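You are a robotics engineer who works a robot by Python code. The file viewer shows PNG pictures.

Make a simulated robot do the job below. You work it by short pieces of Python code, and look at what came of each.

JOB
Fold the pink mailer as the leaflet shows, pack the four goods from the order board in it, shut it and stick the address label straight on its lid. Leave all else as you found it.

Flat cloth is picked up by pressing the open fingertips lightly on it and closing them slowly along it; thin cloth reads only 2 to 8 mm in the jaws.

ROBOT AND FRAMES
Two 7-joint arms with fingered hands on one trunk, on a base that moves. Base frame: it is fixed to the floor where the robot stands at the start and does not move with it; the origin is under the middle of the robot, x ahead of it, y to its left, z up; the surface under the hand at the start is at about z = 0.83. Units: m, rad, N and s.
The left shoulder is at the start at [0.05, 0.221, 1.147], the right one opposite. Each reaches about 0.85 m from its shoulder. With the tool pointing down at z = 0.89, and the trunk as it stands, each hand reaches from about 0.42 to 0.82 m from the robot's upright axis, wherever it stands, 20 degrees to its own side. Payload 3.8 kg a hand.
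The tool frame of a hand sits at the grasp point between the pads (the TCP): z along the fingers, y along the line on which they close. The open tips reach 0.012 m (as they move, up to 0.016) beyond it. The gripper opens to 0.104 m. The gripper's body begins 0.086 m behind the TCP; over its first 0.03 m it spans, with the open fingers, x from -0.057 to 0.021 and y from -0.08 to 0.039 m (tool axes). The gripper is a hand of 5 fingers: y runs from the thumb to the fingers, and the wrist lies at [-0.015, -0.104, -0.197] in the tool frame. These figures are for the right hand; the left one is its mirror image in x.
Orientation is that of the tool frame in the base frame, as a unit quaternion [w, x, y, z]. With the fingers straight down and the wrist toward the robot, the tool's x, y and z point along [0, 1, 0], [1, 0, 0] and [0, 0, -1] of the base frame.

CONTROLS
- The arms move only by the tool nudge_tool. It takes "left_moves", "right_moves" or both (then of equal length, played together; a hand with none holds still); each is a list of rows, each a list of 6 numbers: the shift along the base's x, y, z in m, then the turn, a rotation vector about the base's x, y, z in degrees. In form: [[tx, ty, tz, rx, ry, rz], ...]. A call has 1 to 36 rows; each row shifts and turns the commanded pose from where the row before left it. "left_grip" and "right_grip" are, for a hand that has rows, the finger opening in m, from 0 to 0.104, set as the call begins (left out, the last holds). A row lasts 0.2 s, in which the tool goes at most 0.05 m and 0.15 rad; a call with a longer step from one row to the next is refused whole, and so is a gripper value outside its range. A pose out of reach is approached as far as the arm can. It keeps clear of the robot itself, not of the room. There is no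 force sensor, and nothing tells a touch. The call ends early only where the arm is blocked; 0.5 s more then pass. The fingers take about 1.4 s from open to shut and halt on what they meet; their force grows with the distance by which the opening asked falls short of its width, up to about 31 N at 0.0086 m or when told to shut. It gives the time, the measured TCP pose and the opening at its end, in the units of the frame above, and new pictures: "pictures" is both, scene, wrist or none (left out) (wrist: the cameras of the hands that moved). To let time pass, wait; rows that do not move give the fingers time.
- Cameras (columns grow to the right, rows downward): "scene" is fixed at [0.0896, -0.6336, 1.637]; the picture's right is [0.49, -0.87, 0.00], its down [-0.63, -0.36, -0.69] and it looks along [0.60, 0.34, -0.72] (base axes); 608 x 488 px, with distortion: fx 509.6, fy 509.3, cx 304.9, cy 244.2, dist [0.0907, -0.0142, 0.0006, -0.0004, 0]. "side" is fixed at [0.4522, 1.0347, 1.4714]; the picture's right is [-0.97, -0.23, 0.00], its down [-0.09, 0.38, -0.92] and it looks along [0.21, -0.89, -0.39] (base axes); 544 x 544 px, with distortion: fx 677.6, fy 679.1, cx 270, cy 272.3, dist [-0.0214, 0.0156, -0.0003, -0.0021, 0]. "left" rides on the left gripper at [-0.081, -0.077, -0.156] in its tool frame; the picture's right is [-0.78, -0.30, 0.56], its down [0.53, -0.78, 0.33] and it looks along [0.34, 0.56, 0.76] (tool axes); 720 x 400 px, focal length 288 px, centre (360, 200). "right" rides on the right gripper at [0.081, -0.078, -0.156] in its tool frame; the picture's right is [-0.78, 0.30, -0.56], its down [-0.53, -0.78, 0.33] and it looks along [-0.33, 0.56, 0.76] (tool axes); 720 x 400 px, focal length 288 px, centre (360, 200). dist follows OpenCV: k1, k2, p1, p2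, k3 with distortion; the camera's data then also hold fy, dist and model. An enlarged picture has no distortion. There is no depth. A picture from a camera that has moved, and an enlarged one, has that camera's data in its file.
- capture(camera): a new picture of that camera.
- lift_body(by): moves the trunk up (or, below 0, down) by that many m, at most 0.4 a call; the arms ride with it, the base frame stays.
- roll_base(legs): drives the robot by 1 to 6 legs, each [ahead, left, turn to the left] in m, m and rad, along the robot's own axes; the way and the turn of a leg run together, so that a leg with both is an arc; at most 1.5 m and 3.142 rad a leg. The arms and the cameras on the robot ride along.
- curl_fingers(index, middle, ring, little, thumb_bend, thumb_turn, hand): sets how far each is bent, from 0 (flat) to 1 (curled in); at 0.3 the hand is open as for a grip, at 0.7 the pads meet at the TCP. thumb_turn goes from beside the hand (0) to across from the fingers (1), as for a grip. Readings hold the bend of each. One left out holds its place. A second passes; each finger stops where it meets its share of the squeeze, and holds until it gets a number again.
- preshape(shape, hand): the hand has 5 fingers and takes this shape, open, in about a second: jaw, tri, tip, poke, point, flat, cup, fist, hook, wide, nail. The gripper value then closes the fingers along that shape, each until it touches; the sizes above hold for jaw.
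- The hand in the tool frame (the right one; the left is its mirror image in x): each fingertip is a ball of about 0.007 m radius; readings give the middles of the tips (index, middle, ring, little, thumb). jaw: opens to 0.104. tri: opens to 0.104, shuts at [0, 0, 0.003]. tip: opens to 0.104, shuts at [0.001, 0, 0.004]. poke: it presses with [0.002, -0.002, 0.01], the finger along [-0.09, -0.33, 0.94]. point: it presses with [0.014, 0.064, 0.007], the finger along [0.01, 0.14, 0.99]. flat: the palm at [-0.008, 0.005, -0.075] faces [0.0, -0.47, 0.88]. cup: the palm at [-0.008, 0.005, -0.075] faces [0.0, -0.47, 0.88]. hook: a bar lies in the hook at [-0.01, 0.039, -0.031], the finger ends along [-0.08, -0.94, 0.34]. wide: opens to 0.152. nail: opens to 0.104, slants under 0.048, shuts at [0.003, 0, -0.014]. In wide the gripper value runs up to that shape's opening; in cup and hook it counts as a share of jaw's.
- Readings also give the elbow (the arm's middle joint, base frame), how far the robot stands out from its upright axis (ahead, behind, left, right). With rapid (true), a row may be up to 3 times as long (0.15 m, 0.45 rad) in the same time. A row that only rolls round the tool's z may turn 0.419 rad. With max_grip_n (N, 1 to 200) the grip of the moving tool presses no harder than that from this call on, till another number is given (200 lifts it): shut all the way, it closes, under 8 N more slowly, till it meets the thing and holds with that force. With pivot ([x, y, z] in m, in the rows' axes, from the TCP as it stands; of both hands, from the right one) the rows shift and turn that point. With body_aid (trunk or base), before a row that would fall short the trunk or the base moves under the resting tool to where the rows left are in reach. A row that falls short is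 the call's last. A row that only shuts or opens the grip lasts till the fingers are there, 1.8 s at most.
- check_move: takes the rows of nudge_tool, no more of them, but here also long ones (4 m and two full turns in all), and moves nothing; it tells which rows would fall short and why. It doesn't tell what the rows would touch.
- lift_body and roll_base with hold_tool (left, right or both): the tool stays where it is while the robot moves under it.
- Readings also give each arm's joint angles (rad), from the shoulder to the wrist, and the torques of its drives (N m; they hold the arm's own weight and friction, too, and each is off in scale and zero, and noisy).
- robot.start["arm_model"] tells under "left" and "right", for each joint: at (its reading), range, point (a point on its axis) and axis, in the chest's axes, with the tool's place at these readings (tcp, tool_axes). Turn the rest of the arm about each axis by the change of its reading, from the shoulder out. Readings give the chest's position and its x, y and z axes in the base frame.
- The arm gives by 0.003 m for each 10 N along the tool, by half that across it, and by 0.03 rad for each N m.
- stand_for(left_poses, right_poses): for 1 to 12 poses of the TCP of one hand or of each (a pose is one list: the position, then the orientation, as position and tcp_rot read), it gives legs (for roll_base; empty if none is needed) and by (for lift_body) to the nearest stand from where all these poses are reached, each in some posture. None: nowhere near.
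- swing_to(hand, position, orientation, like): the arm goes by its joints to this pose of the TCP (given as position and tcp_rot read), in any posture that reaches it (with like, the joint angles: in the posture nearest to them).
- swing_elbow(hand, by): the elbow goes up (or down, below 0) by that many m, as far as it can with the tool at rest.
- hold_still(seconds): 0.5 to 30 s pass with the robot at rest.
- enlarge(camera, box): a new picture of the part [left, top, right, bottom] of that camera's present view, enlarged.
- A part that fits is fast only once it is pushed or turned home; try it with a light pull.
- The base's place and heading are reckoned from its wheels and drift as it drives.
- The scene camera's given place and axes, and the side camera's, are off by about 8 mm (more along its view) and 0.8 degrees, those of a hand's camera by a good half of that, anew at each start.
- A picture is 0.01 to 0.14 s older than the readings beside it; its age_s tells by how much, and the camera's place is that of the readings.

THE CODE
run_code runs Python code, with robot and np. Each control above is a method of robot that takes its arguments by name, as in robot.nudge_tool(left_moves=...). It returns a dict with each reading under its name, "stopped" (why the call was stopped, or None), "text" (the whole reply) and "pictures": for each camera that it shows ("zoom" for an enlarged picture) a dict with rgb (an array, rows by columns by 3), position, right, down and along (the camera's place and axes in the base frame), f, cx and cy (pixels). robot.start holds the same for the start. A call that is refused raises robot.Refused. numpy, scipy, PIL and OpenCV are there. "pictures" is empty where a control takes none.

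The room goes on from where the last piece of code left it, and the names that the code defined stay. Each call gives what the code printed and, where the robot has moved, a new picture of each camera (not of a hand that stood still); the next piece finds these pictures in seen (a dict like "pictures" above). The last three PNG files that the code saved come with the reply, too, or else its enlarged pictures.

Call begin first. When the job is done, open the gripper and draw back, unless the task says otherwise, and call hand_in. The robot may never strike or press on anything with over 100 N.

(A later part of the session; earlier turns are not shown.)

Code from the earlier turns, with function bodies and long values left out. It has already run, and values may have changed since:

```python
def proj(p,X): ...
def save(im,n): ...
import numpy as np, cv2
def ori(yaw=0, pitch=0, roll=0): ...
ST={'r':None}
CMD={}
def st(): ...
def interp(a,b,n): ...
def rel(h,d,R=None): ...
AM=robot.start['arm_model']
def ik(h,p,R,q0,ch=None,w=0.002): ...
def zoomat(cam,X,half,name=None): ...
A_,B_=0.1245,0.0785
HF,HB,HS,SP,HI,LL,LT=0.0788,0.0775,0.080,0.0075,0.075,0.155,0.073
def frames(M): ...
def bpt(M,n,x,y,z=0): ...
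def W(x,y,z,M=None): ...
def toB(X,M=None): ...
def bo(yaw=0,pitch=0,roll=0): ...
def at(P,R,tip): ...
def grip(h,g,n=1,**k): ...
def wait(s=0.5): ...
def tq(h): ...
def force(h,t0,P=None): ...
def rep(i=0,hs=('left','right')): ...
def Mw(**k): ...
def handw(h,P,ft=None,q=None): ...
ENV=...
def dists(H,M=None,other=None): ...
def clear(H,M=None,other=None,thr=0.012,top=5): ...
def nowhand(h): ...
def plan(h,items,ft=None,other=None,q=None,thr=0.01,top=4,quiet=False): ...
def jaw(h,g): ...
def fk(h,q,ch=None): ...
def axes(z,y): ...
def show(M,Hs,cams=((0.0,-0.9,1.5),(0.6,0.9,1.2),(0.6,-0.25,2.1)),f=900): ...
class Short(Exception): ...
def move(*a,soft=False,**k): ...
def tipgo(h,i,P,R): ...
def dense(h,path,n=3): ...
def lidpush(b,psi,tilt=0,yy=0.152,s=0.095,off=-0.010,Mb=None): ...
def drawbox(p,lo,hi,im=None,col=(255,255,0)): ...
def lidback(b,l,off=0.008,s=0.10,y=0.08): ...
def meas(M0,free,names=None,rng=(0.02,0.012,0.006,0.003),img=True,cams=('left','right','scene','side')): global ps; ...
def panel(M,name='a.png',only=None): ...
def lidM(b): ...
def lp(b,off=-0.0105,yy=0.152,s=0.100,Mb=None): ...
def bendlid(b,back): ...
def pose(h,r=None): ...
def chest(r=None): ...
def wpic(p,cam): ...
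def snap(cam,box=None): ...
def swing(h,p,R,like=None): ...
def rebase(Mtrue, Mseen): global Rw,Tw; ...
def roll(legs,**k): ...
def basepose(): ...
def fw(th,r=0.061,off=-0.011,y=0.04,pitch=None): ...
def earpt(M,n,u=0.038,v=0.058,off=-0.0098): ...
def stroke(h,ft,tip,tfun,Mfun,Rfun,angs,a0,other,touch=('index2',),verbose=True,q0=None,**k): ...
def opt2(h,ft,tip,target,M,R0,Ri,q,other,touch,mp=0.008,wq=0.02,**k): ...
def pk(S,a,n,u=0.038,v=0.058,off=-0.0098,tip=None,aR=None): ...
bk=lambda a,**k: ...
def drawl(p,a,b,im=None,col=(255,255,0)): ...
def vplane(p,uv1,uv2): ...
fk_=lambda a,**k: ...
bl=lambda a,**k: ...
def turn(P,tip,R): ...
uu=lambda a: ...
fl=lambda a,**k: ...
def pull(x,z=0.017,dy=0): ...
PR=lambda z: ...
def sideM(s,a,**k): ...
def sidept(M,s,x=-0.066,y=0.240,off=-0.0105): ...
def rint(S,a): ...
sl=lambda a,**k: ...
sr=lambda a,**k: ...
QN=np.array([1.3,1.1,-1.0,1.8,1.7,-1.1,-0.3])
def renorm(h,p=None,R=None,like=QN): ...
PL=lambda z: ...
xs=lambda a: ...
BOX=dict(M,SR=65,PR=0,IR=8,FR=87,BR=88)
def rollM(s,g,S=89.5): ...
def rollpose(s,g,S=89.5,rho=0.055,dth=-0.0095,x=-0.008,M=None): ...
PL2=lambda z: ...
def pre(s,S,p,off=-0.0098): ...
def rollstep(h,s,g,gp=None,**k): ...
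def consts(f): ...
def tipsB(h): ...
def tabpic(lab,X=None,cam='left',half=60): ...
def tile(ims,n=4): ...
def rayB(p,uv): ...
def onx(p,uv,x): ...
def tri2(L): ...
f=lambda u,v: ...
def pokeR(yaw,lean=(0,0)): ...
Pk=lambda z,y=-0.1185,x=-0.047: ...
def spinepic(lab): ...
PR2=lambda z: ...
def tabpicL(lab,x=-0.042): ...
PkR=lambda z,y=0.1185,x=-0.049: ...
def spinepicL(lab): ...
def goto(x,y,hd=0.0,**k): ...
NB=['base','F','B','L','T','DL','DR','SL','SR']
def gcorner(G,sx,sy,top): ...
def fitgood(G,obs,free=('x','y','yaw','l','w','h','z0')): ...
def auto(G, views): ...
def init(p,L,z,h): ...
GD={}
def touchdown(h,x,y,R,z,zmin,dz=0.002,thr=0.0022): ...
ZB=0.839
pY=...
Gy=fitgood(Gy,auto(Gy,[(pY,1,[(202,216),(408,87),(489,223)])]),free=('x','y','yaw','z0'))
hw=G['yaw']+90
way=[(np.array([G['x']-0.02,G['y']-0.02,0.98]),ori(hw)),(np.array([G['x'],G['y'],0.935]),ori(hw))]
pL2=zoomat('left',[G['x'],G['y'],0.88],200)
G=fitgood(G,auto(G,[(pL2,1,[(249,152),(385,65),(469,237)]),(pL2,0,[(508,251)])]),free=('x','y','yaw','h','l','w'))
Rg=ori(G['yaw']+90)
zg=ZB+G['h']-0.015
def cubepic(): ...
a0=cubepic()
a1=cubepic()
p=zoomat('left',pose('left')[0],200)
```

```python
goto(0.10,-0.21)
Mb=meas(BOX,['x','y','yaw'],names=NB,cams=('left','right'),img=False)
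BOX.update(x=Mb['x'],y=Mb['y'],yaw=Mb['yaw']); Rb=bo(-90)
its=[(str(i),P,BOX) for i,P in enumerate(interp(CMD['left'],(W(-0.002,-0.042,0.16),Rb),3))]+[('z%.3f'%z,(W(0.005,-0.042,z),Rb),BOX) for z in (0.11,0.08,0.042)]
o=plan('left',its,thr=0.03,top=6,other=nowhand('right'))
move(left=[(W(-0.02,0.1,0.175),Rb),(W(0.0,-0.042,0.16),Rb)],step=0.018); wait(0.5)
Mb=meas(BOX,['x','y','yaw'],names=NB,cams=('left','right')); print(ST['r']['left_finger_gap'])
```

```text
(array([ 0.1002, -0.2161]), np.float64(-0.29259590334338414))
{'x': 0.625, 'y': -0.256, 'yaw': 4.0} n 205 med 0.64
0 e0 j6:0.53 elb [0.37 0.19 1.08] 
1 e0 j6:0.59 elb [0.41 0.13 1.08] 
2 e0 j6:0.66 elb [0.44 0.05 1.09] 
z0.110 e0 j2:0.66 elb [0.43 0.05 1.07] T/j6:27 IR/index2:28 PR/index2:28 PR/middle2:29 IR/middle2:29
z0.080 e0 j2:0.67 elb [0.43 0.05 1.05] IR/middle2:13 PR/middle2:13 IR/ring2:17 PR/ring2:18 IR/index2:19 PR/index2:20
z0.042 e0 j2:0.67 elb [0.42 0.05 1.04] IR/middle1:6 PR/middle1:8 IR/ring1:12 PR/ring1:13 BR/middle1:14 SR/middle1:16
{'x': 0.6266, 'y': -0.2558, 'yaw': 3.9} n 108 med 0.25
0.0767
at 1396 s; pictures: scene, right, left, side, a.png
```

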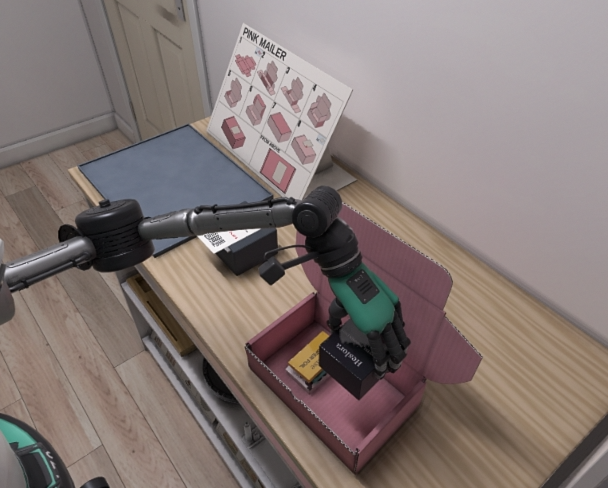

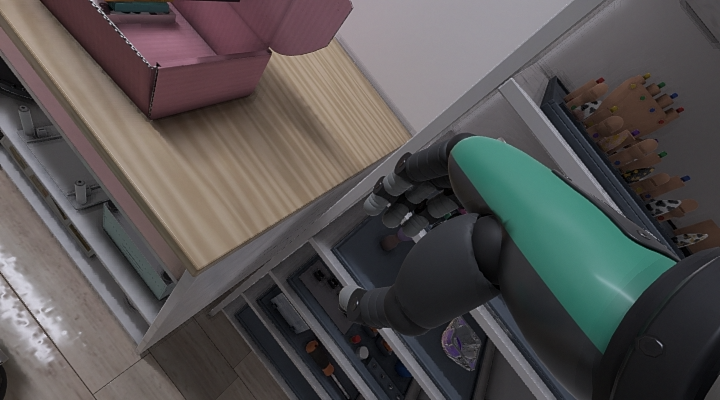

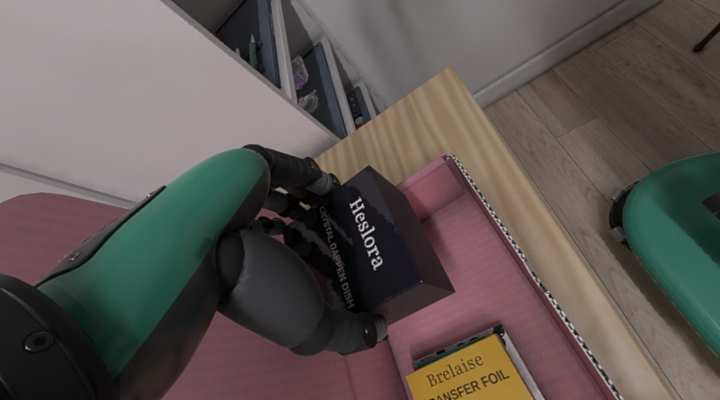

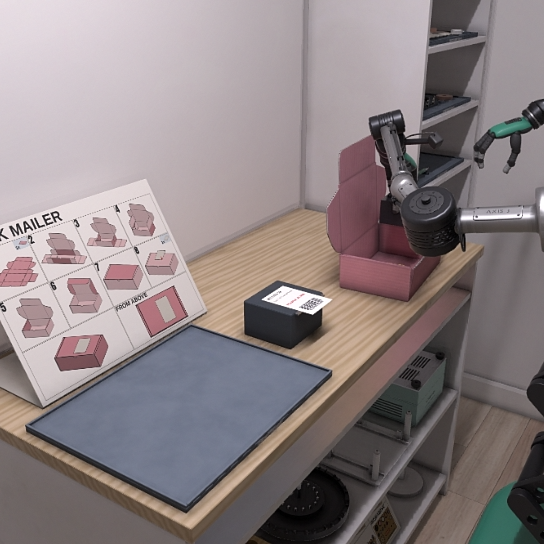

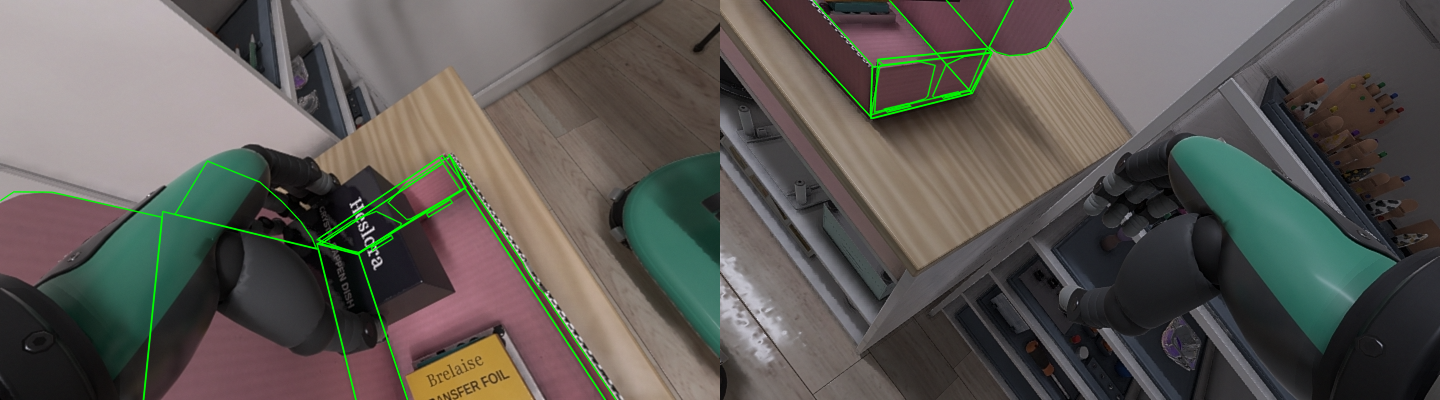

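```python
BOX.update(x=0.6258,y=-0.2558,yaw=3.9); Rb=bo(-90)
move(left=[(W(0.006,-0.040,0.11),Rb),(W(0.006,-0.040,0.055),Rb)],step=0.012)
X=W(0.006,-0.040,0)
z,e=touchdown('left',X[0],X[1],Rb,0.877,0.868,thr=0.0035)
p=zoomat('left',W(0,-0.03,0.04),250); save(np.clip((p['rgb']/255.)**0.7*255,0,255).astype(np.uint8),'a.png')
if e>0.0035:
    move(left=(np.array([X[0],X[1],z+0.002]),Rb),step=0.008)
    grip('left',0.088,5); print(tipsB('left'))
    move(left=(W(0.006,-0.040,0.075),Rb),step=0.008)
    move(left=(W(0.0,-0.035,0.14),Rb),step=0.02); wait(0.5)
```

```text
z 0.8770 err 0.6 tips z [0.8738 0.8736 0.8742]
z 0.8750 err 1.6 tips z [0.8726 0.8724 0.8734]
z 0.8730 err 3.3 tips z [0.8725 0.8723 0.8729]
z 0.8710 err 3.8 tips z [0.8709 0.8708 0.8714]
[[-0.8, -96.7, 37.1], [17.1, -93.0, 36.2], [32.5, -92.7, 40.5], [49.4, -92.6, 57.2], [5.4, 10.9, 38.7]]
at 1408 s; pictures: scene, left, side, a.png
```

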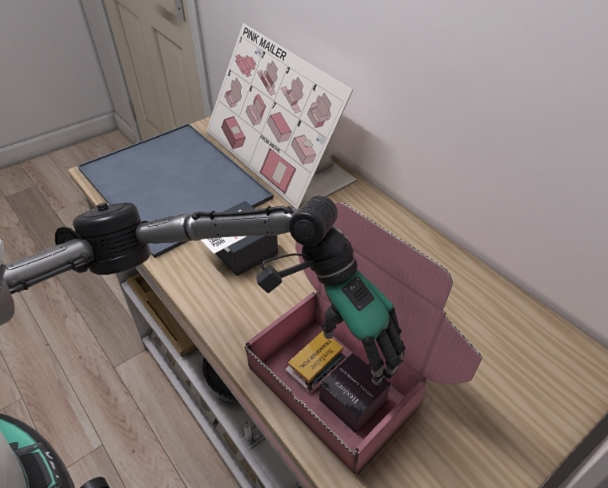

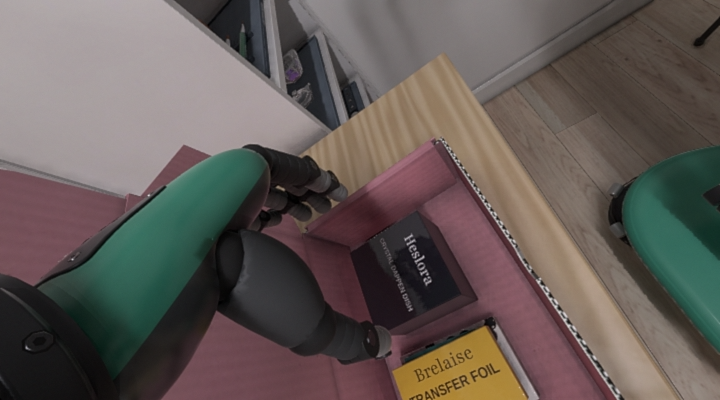

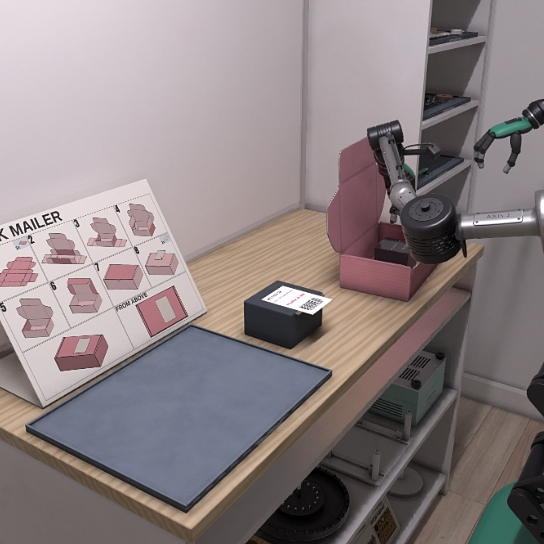

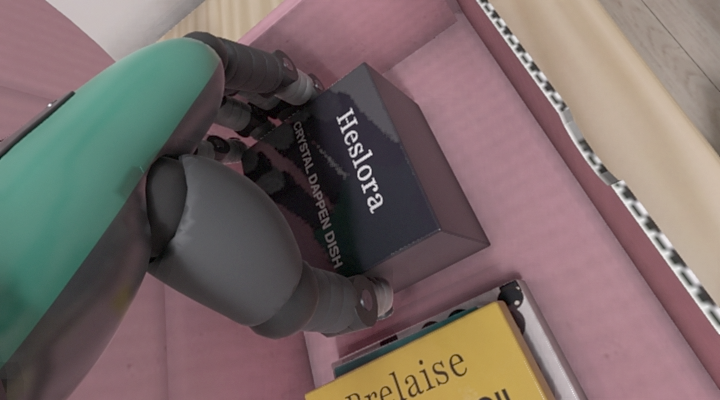

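```python
move(left=[(W(-0.03,0.0,0.17),Rb),((0.56,0.0,1.02),ori(-65,10))],step=0.03,lg=0.04)
BOX.update(F=86,B=86.3,L=0)
def PF(M,n):
    R,t=frames(M)[n]; return R
XB=B_+HB; XT=XB+LL
def tuckpose(M,side,lam,d=0.05,y=0.088):
    # pinch on the tuck: thumb on the inner face; lam 0 = from the side, 90 = from the tip
    R=PF(M,'T'); a=np.radians(lam)
    z=R@np.array([-np.sin(a),-side*np.cos(a),0]); yv=R@np.array([0,0,-1.])
    Rr=axes(z,yv); return at(bpt(M,'T',XT+d,side*y,-0.0013),Rr,(0,0,0.003))
ch0=chest(); bx,by=basepose()[0]
def scan(h,poses,base,ft,dz=0,q=None,Ms=None,other=None):
    ch=(ch0[0]+[base[0]-bx,base[1]-by,dz],ch0[1]); rg=np.array(AM[h]['range']); q=QN.copy() if q is None else q; s=''
    for i,P in enumerate(poses):
        q,e=ik(h,P[0],P[1],q,ch); mg=np.minimum(q-rg[:,0],rg[:,1]-q); s+=' e%.0f j%d:%.2f'%(e*1000,mg.argmin()+1,mg.min())
        c=clear(handw(h,P,ft),None,other,0.02,2); s+=(' ['+c+']' if c else '')+' |'
    return s
for base in ((0.0,-0.255),(0.08,-0.255)):
  for lam in (0,25,45,65):
    print(base,lam,scan('left',[tuckpose(Mw(T=T),1,lam) for T in (0,30,60,80,100)],base,jaw('left',0.003)))
  print('hold',scan('right',[(W(-0.0825,y,0.05),bo(0,8)) for y in (0.0,0.05)],base,jaw('right',0.003)))
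```

```text
(0.0, -0.255) 0  e0 j5:0.69 | e0 j5:0.57 | e0 j5:0.44 | e0 j5:0.41 | e22 j4:0.16 |
(0.0, -0.255) 25  e0 j2:1.02 | e0 j4:1.07 | e0 j2:0.78 | e0 j2:0.57 | e0 j2:0.48 |
(0.0, -0.255) 45  e0 j2:0.93 | e0 j4:0.94 | e0 j4:0.78 | e0 j4:0.89 | e0 j2:0.92 |
(0.0, -0.255) 65  e0 j6:0.76 | e0 j4:0.89 | e0 j4:0.63 | e0 j4:0.71 | e0 j7:0.36 |
hold  e0 j6:0.54 | e0 j6:0.50 |
(0.08, -0.255) 0  e0 j5:0.62 | e0 j5:0.54 | e0 j5:0.44 | e0 j5:0.40 | e0 j5:0.41 |
(0.08, -0.255) 25  e0 j4:0.93 | e0 j4:0.68 | e0 j4:0.68 | e0 j4:0.82 | e0 j6:0.97 |
(0.08, -0.255) 45  e0 j6:0.92 | e0 j4:0.57 | e0 j4:0.44 | e0 j4:0.55 | e0 j4:0.79 |
(0.08, -0.255) 65  e0 j6:0.66 | e0 j4:0.54 | e0 j4:0.31 | e0 j4:0.40 | e0 j7:0.56 |
hold  e0 j6:0.37 | e0 j6:0.32 |
at 1411 s; pictures: scene, left, side
```

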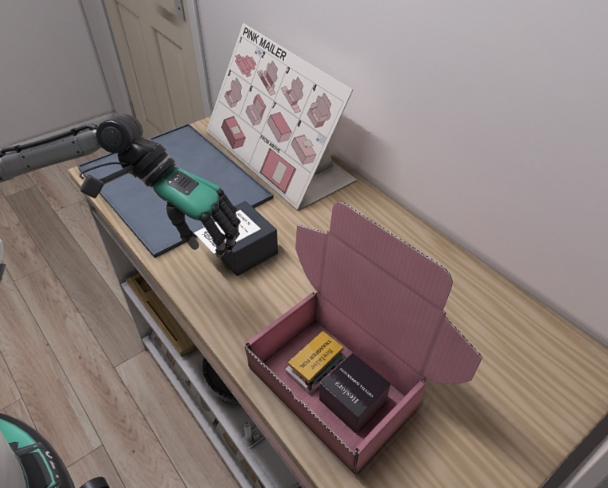

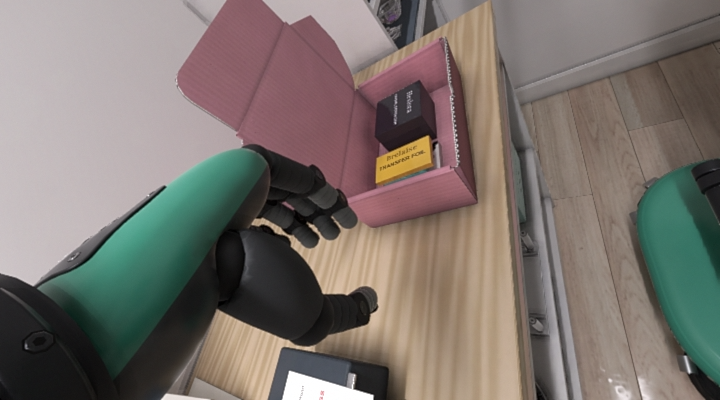

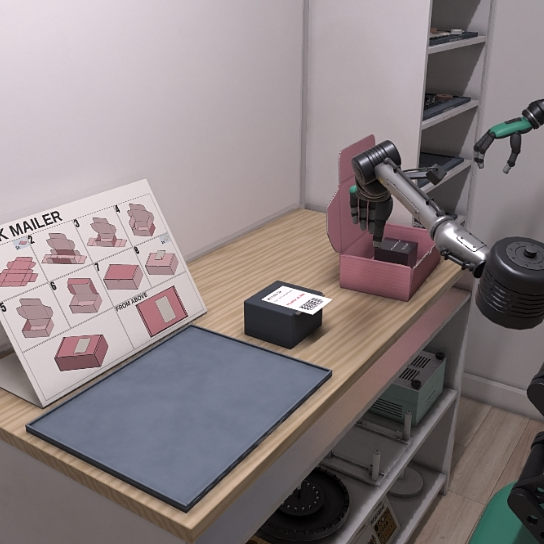

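```python
goto(0.0,-0.255)
move(left=((0.54,-0.02,1.02),ori(-60,15)),right=((0.53,-0.46,1.0),ori(55,15)),step=0.035,rg=0.04); wait(0.5)
grip('left',0.04,1,max_grip_n=200)
M=meas(BOX,['x','y','yaw','F','B','L','T','DL','DR'],names=NB)
Mh=meas(M,['x','y','yaw','F','B','L'],names=NB,cams=('left','right'),img=False); st()
```

```text
(array([ 0.004 , -0.2599]), np.float64(-0.1780043443172194))
{'x': 0.6246, 'y': -0.2545, 'yaw': 4.1, 'F': 82.9, 'B': 86.3, 'L': -0.7, 'T': 2.0, 'DL': 1.9, 'DR': 0.5} n 580 med 0.74
{'x': 0.6252, 'y': -0.255, 'yaw': 4.0, 'F': 82.4, 'B': 87.2, 'L': -2.2} n 240 med 0.67
left p [ 0.5414 -0.0206  1.0189] err [ 1.4 -0.6 -1.1] [-0.2 -0.1 -0.3] gap 0.041 q [1.073, 1.126, -0.66, 1.709, 1.873, -1.164, -0.649] elb [0.18 0.22 1.08]
right p [ 0.531  -0.4611  1.0017] err [ 1.  -1.1  1.7] [-0.3 -0.  -0.3] gap 0.0401 q [1.037, 1.161, -0.707, 1.869, 1.74, -1.021, -0.442] elb [ 0.17 -0.74  1.08]
t 1417.3 chest [ 0.016 -0.259  1.149] base [-0.0852, -0.2475, -0.35]
at 1417 s; pictures: scene, right, left, side, a.png
```

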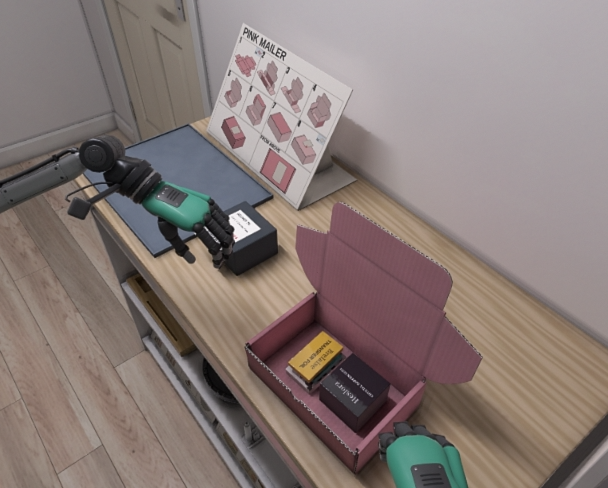

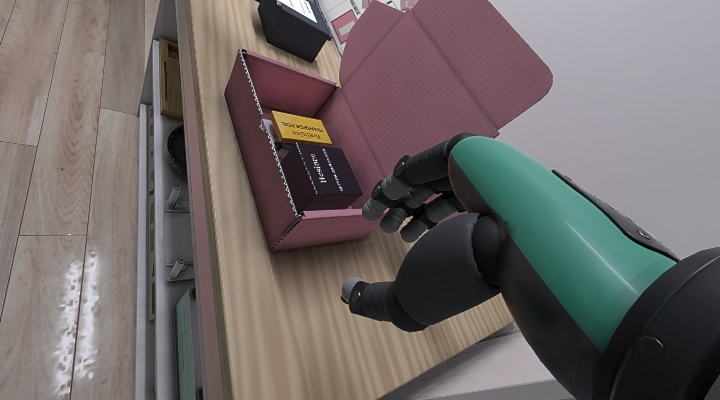

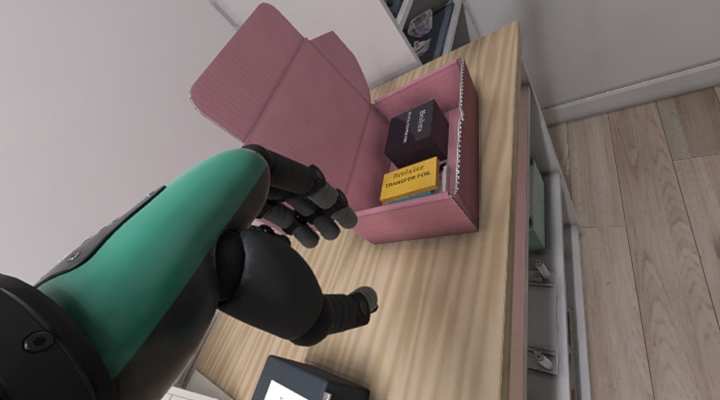

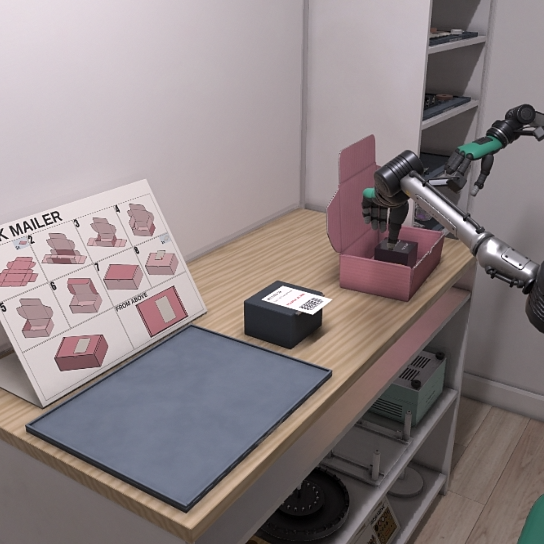

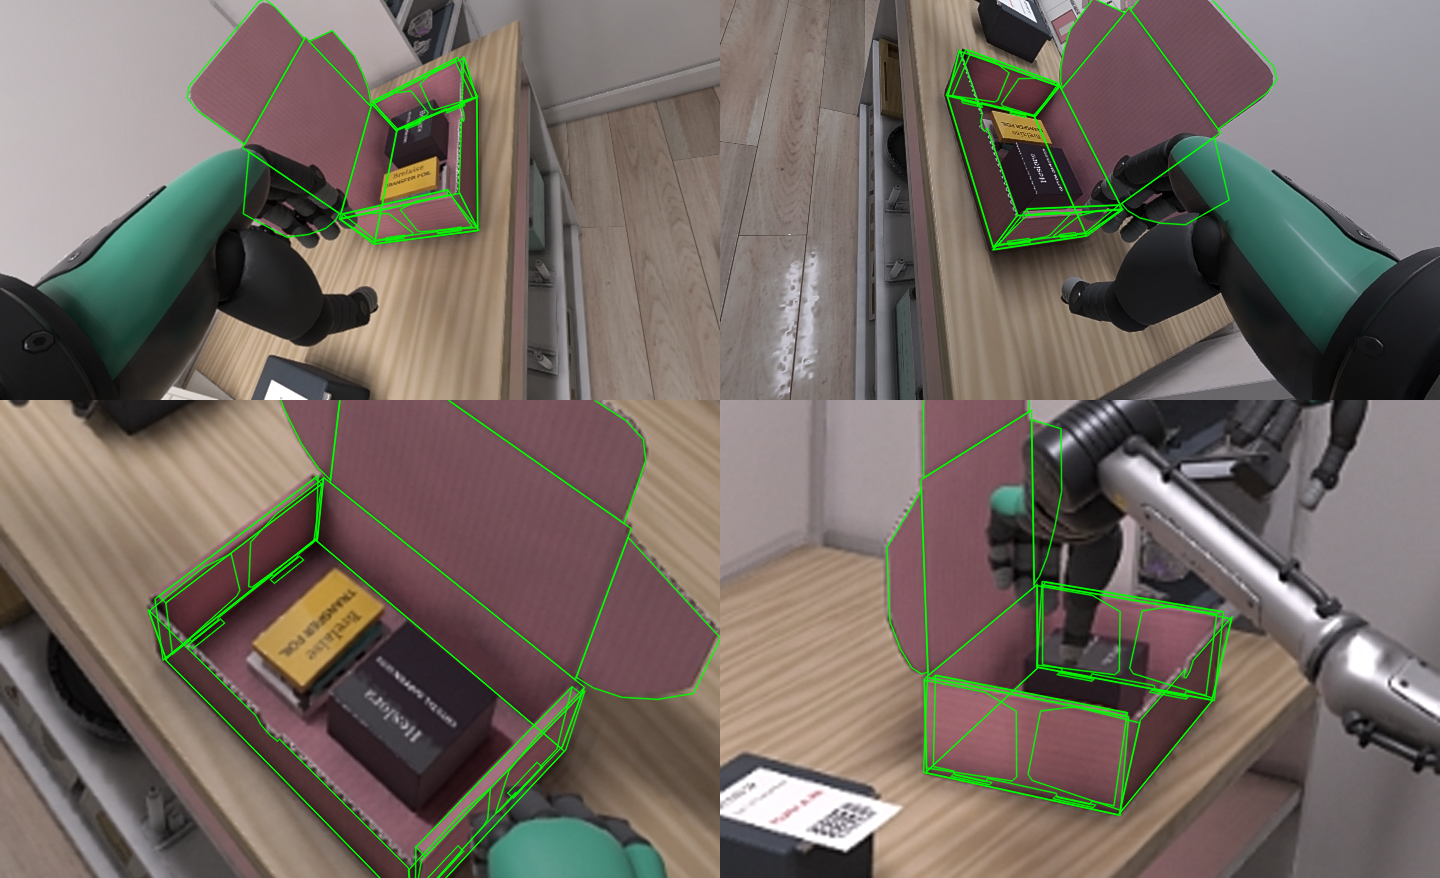

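```python
BOX.update(x=0.625,y=-0.2548,yaw=4.05,F=84,B=86.5,L=-1,T=2,DL=1.5,DR=0.5)
def setgoods():
    for n,(c,h) in {'gcube':((0.006,-0.040,0),(0.043,0.043,0.056)),'gflat':((0.007,0.045,0),(0.05,0.033,0.037))}.items():
        C=W(*c); ENV[n]=((C[0]-h[0],C[1]-h[1],0.8),(C[0]+h[0],C[1]+h[1],0.833+h[2]))
setgoods()
HF_=lambda y,z:(W(-0.0795-min(z,0.078)/np.tan(np.radians(BOX['F'])),y,z),bo(0,2))
o=plan('right',[(str(i),P,BOX) for i,P in enumerate(interp(CMD['right'],HF_(0.06,0.125),3)+[HF_(0.06,0.055)])],ft=jaw('right',0.026),thr=0.02,top=6,other=nowhand('left')); HRh=o[-1][1]
def back(P,d): return (P[0]-P[1][:,2]*d,P[1])
P0=tuckpose(BOX,1,45,y=0.08)
its=[('a%d'%i,P,BOX) for i,P in enumerate(interp(CMD['left'],back(P0,0.075),4))]+[('in',P0,BOX)]
o=plan('left',its,ft=jaw('left',0.03),thr=0.03,top=5,other=HRh)
o=plan('left',[('T%d'%T,tuckpose(Mw(T=T),1,45,y=0.08),Mw(T=T)) for T in (25,50,75,98)],ft=jaw('left',0.003),thr=0.03,top=8,other=HRh,q=o[-1][0])
```

```text
0 e0 j4:0.48 elb [ 0.22 -0.7   1.05] 
1 e0 j4:0.52 elb [ 0.29 -0.62  1.03] 
2 e0 j6:0.32 elb [ 0.33 -0.52  1.04] 
3 e0 j6:0.44 elb [ 0.31 -0.52  1.01] F/thumb2:12 F/middle2:12 F/index2:12 F/ring2:13 F/little2:15 gflat/middle2:20
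a0 e0 j6:0.82 elb [0.22 0.2  1.08] 
a1 e0 j6:0.82 elb [0.26 0.17 1.1 ] 
a2 e0 j6:0.81 elb [0.29 0.13 1.12] 
a3 e0 j6:0.80 elb [0.32 0.09 1.15] 
in e0 j2:0.90 elb [0.32 0.08 1.12] T/thumb2:14 T/middle2:14 T/index2:14 T/ring2:15 T/little2:18
T25 e0 j4:1.00 elb [0.28 0.13 1.08] T/thumb2:0 T/index2:0 T/middle2:0 T/ring2:1 T/little2:7 L/little2:26 L/ring2:27
T50 e0 j4:0.79 elb [0.24 0.14 1.01] T/middle2:0 T/index2:0 T/thumb2:0 T/ring2:1 T/little2:7 L/little2:26 L/ring2:27
T75 e0 j4:0.84 elb [0.22 0.12 0.95] other/camera:-10 other/bracket:-9 T/middle2:0 T/index2:0 T/thumb2:0 T/ring2:1 T/little2:7 L/little2:27
T98 e0 j2:0.91 elb [0.22 0.09 0.94] T/index2:0 T/middle2:0 T/thumb2:0 T/ring2:1 T/little2:7 L/little2:27 L/ring2:28 DL/little2:30
at 1417 s; pictures: none, as the robot has not moved
```

```python
for yh in (0.06,0.03,0.0):
    o=plan('right',[('',HF_(yh,0.055),BOX)],ft=jaw('right',0.003),quiet=True); HRh=o[-1][1]
    for lam in (20,30,45):
        o=plan('left',[('',tuckpose(Mw(T=T),1,lam,y=0.082),Mw(T=T)) for T in range(0,101,10)],ft=jaw('left',0.003),quiet=True,q=QN.copy())
        d=[dists(H,None,HRh) for q,H in o]
        print(yh,lam,'other %.0f'%(1000*min(x['other'].min() for x in d)),'env %.0f'%(1000*min(min(x[k].min() for k in ('disp','label','table')) for x in d)),'elbz %.2f'%min(fk('left',q)[2][3][2] for q,H in o),o[-1][0].round(2))
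```

```text
0.06 20 other 57 env 34 elbz 0.93 [ 0.91  0.1   0.    0.88  2.32 -1.31 -1.8 ]
0.06 30 other 26 env 50 elbz 0.91 [ 0.76  0.05  0.06  1.12  2.27 -1.12 -1.84]
0.06 45 other -13 env 72 elbz 0.93 [ 0.7   0.43 -0.51  1.37  0.11  0.69  0.59]
0.03 20 other 80 env 34 elbz 0.93 [ 0.91  0.1   0.    0.88  2.32 -1.31 -1.8 ]
0.03 30 other 48 env 50 elbz 0.91 [ 0.76  0.05  0.06  1.12  2.27 -1.12 -1.84]
0.03 45 other 0 env 72 elbz 0.93 [ 0.7   0.43 -0.51  1.37  0.11  0.69  0.59]
0.0 20 other 105 env 34 elbz 0.93 [ 0.91  0.1   0.    0.88  2.32 -1.31 -1.8 ]
0.0 30 other 74 env 50 elbz 0.91 [ 0.76  0.05  0.06  1.12  2.27 -1.12 -1.84]
0.0 45 other 26 env 72 elbz 0.93 [ 0.7   0.43 -0.51  1.37  0.11  0.69  0.59]
at 1417 s; pictures: none, as the robot has not moved
```

```python
P0=tuckpose(BOX,1,30,y=0.082)
move(right=HF_(0.035,0.125),left=back(P0,0.08),step=0.03,rg=0.026,lg=0.03)
move(right=HF_(0.035,0.055),left=P0,step=0.015); wait(0.5)
print(tipsB('right')); print(tipsB('left')); print(toB(bpt(BOX,'T',XT+0.05,0.082,-0.0013)))
p=zoomat('left',pose('left')[0],150,'a.png'); p=zoomat('right',pose('right')[0],150,'b.png'); st()
```

```text
[[-66.4, 42.0, 52.3], [-65.7, 24.8, 51.2], [-66.4, 9.0, 55.6], [-63.1, -6.2, 67.0], [-106.8, 36.1, 51.5]]
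[[122.1, 78.0, 285.3], [120.6, 86.1, 270.2], [121.1, 97.6, 259.0], [121.6, 116.6, 250.9], [76.8, 80.7, 282.2]]
[0.0989 0.082  0.2818]
left p [ 0.7183 -0.1637  1.1157] err [ 0.6 -0.2 -0.6] [-0.1 -0.1  0.2] gap 0.0281 q [1.459, 0.574, -0.892, 1.138, 1.581, -0.897, 0.799] elb [0.31 0.1  1.1 ]
right p [ 0.5365 -0.2249  0.8878] err [-1.   1.  -0.2] [-0.  -0.1  0. ] gap 0.0256 q [1.225, 0.342, -1.23, 1.756, 0.506, -1.532, 1.152] elb [ 0.31 -0.55  1.02]
t 1423.0 chest [ 0.015 -0.258  1.15 ] base [-0.0852, -0.2475, -0.35]
at 1423 s; pictures: scene, right, left, side, a.png, b.png
```

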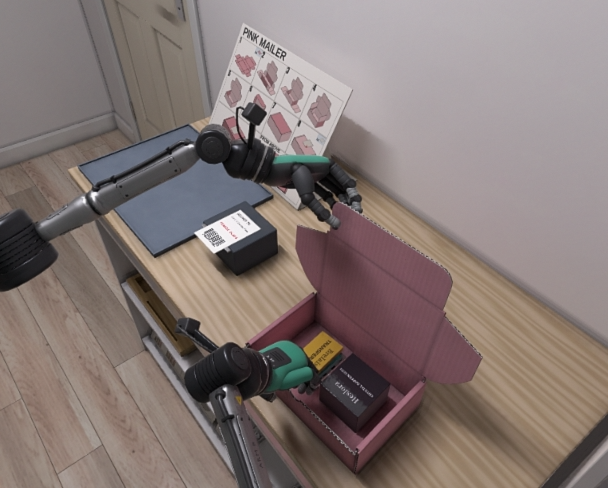

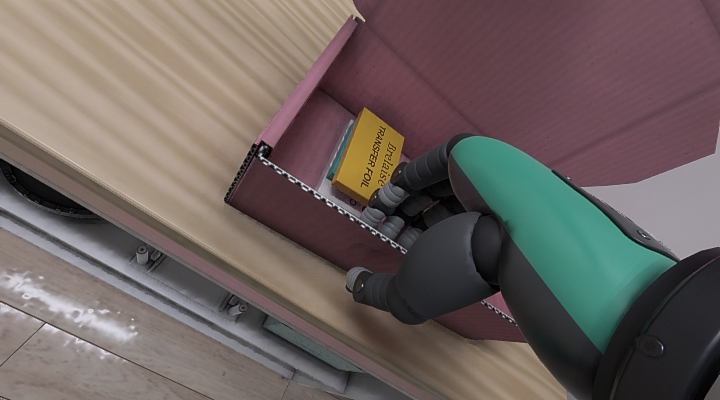

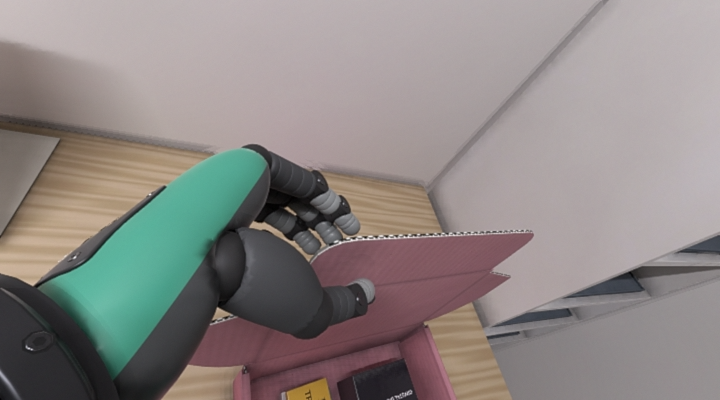

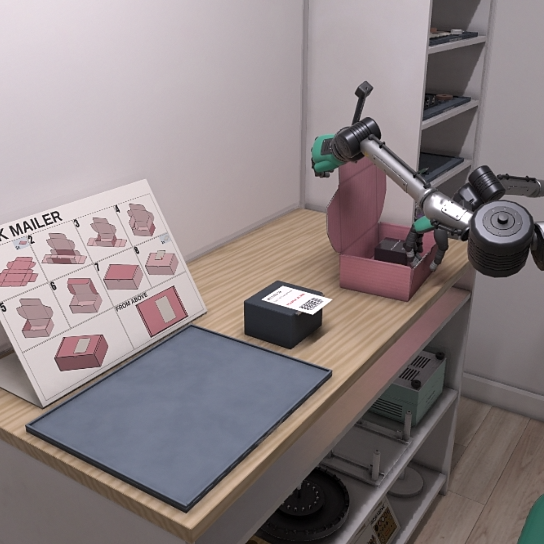

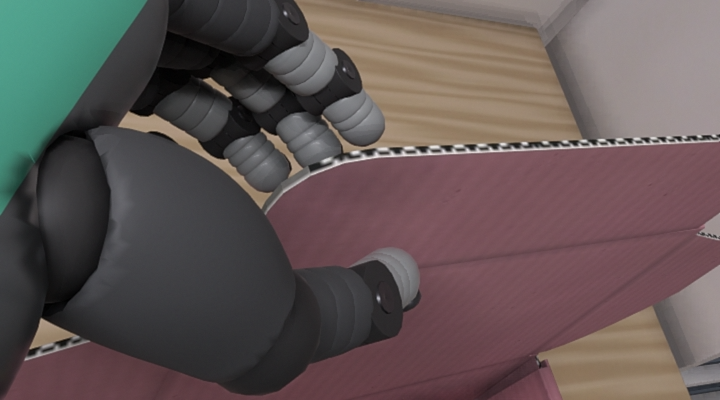

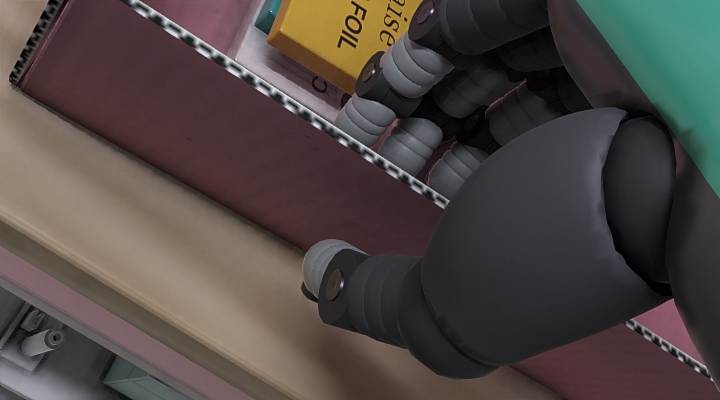

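```python
grip('right',0.0,6,max_grip_n=200); print(tipsB('right'),ST['r']['right_finger_gap'])
grip('left',0.0,6,max_grip_n=200); print(tipsB('left'),ST['r']['left_finger_gap'])
wait(0.5); t0={h:tq(h) for h in ('left','right')}
M0=meas(BOX,['x','y','yaw','F','B','L','T'],names=NB,img=False)
for T in (12,22,32,42):
    move(left=tuckpose(Mw(T=T),1,30,y=0.082),step=0.005,ang=0.05); print(T,end=' '); rep(0,('left',))
M=meas(dict(M0,T=40),['x','y','yaw','B','L','T'],names=NB)
```

```text
[[-81.0, 40.2, 50.6], [-82.2, 25.4, 50.7], [-81.9, 8.0, 55.2], [-82.9, -6.6, 67.3], [-92.2, 35.4, 51.4]] 0.0
[[102.8, 76.7, 284.6], [102.3, 86.0, 272.5], [100.8, 96.3, 257.2], [98.5, 115.9, 251.4], [91.2, 81.3, 281.5]] 0.0001
{'x': 0.6229, 'y': -0.2585, 'yaw': 0.9, 'F': 83.1, 'B': 86.2, 'L': 1.3, 'T': -1.3} n 423 med 0.74
12 left err [-0.3  0.3  0.3] tip [ 94.2  78.4 287.3] F [1.2 1.  0.6]
22 left err [-0.9 -0.7  0.9] tip [ 83.5  76.3 286.6] F [ 4.4 -2.  -2.4]
32 left err [-0.2 -0.7  2.8] tip [ 76.3  76.3 286.5] F [ 0.8 -0.2 -4.4]
42 left err [-1.4 -1.4  5.7] tip [ 66.6  75.7 286.4] F [ 0.7  1.4 -8.8]
{'x': 0.6227, 'y': -0.26, 'yaw': 0.4, 'B': 87.1, 'L': 5.6, 'T': 15.6} n 365 med 0.75
at 1435 s; pictures: scene, right, left, side, a.png
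```

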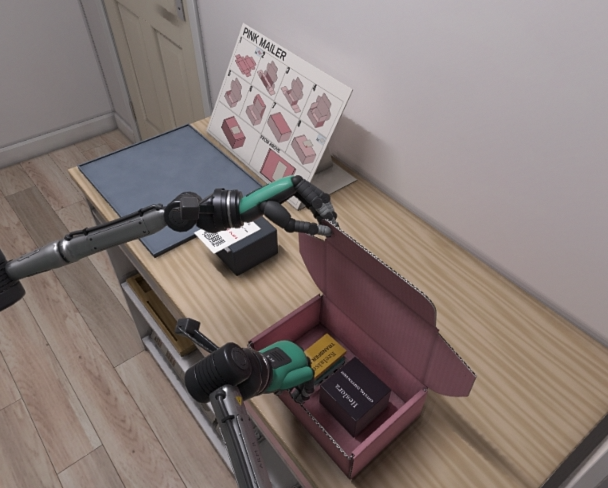

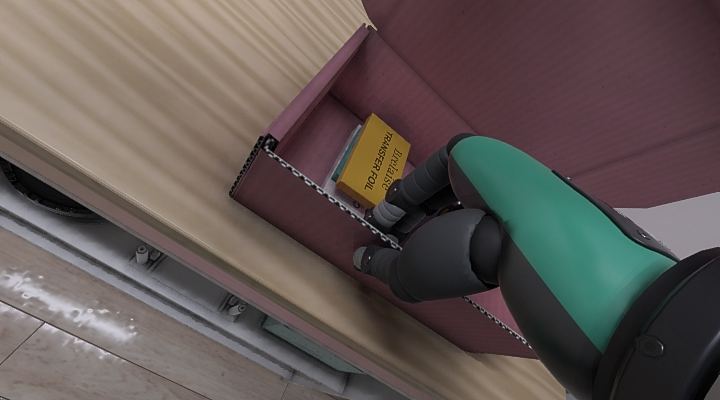

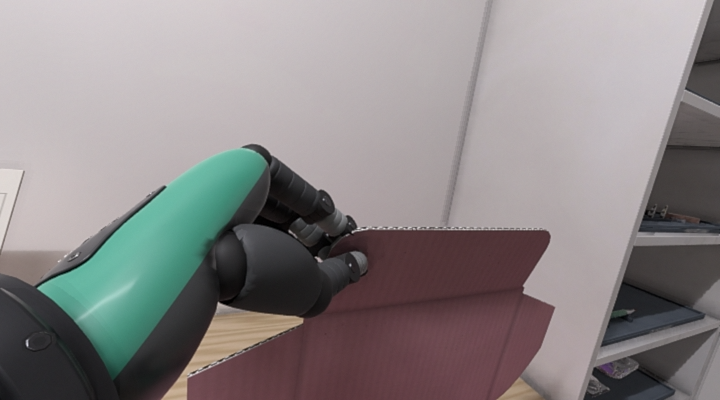

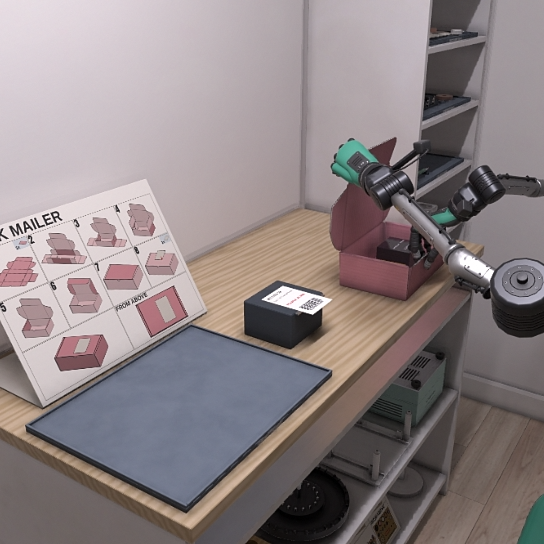

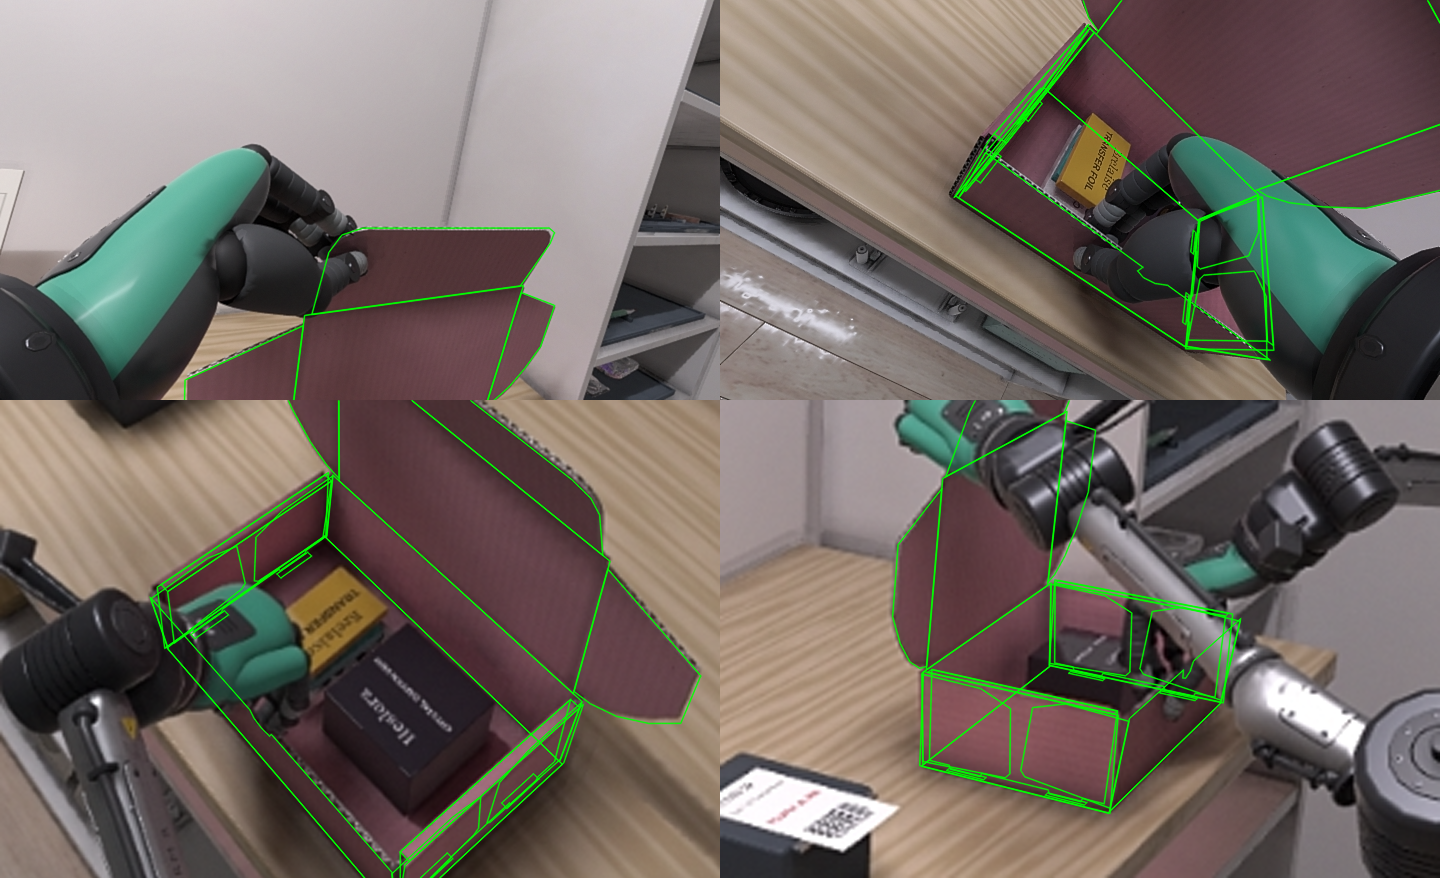

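```python
for T in (50,58,66,74):
    move(left=tuckpose(Mw(T=T),1,30,y=0.082),step=0.005,ang=0.05); print(T,end=' '); rep(0,('left',))
    if np.linalg.norm(force('left',t0['left'])[:3])>22: break
M=meas(dict(M,T=T-15,L=2),['x','y','yaw','B','L','T'],names=NB)
```

```text
50 left err [-0.4 -0.5  6.2] tip [ 61.1  76.6 282.7] F [ -1.4   2.7 -14.6]
58 left err [0.1 0.4 7.1] tip [ 55.8  77.5 278.4] F [ -4.7   0.5 -14.7]
66 left err [-1.4  0.9  6. ] tip [ 50.1  77.1 270.4] F [ -3.3  -4.9 -12.4]
74 left err [-0.1 -0.5  5.7] tip [ 47.1  75.6 263.6] F [ -1.6  -7.8 -10.1]
{'x': 0.6227, 'y': -0.2594, 'yaw': 0.7, 'B': 86.3, 'L': 1.4, 'T': 65.5} n 339 med 0.68
at 1439 s; pictures: scene, left, side, a.png
```

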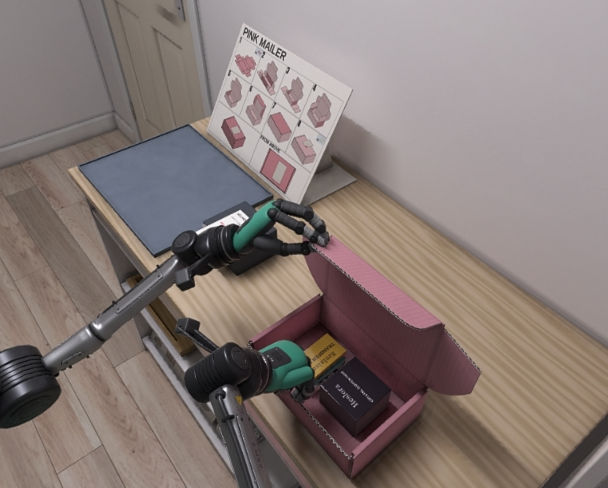

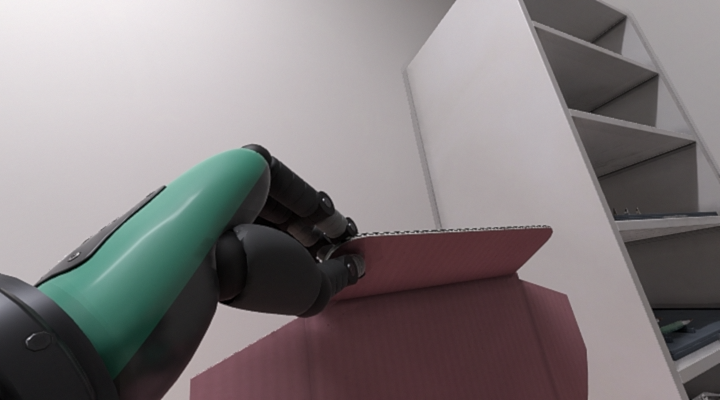

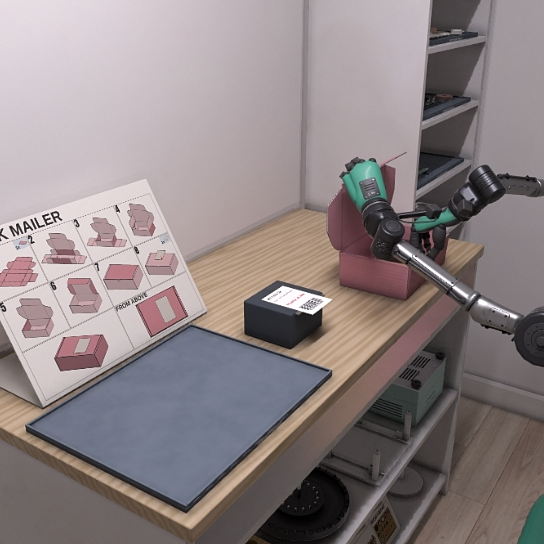

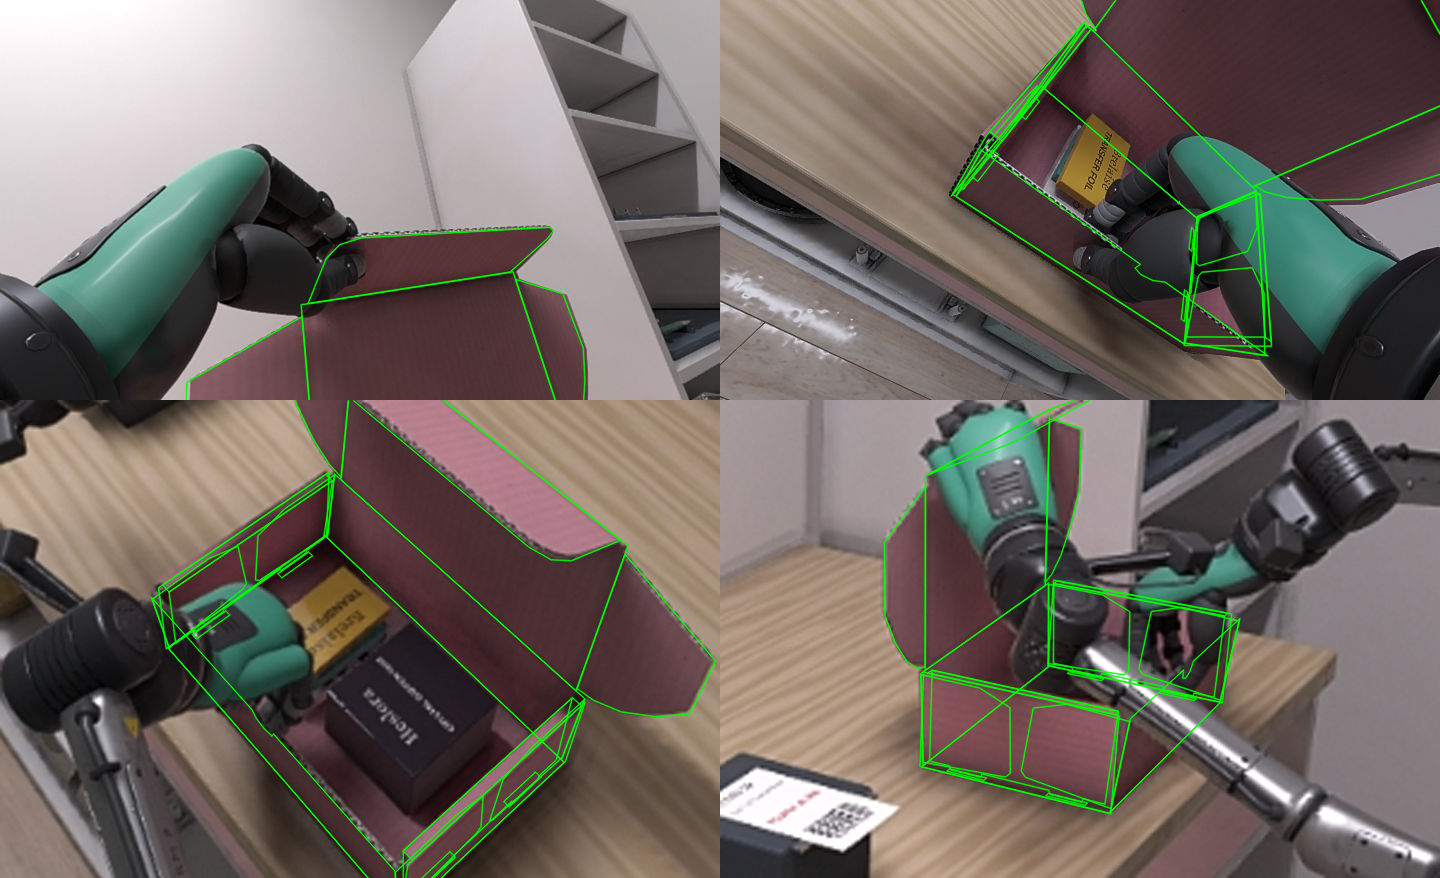

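```python
for T in (82,90,99):
    move(left=tuckpose(Mw(T=T),1,30,y=0.082),step=0.005,ang=0.05); print(T,end=' '); rep(0,('left',))
    print(clear(nowhand('left'),None,nowhand('right'),0.06,4))
M=meas(dict(M,T=92,L=1),['x','y','yaw','B','L','T'],names=NB,img=False)
move(left=[tuckpose(Mw(T=T),1,30,y=0.082) for T in (90,80,72)],step=0.005,ang=0.05)
grip('left',0.035,6)
move(left=back(CMD['left'],0.06),step=0.015); wait(0.5)
M=meas(dict(M,T=68,L=1),['x','y','yaw','B','L','T','DL','DR'],names=NB)
```

```text
82 left err [-1.9  0.5  3.6] tip [ 41.7  78.2 252. ] F [-2.6 -9.6 -7.8]
other/camera:45
90 left err [-0.9 -0.4  4. ] tip [ 40.8  77.2 245. ] F [-2.7 -9.4 -5.2]
other/camera:59
99 left err [-0.5  0.   3.3] tip [ 40.5  77.6 235.8] F [ -2.6 -11.2  -2.6]
label/wrist:53 label/j6:57
{'x': 0.6225, 'y': -0.2592, 'yaw': 0.6, 'B': 86.6, 'L': -0.9, 'T': 96.1} n 361 med 0.68
{'x': 0.6221, 'y': -0.26, 'yaw': -0.0, 'B': 85.6, 'L': 0.8, 'T': 63.3, 'DL': 3.6, 'DR': 3.0} n 380 med 0.71
at 1450 s; pictures: scene, left, side, a.png
```

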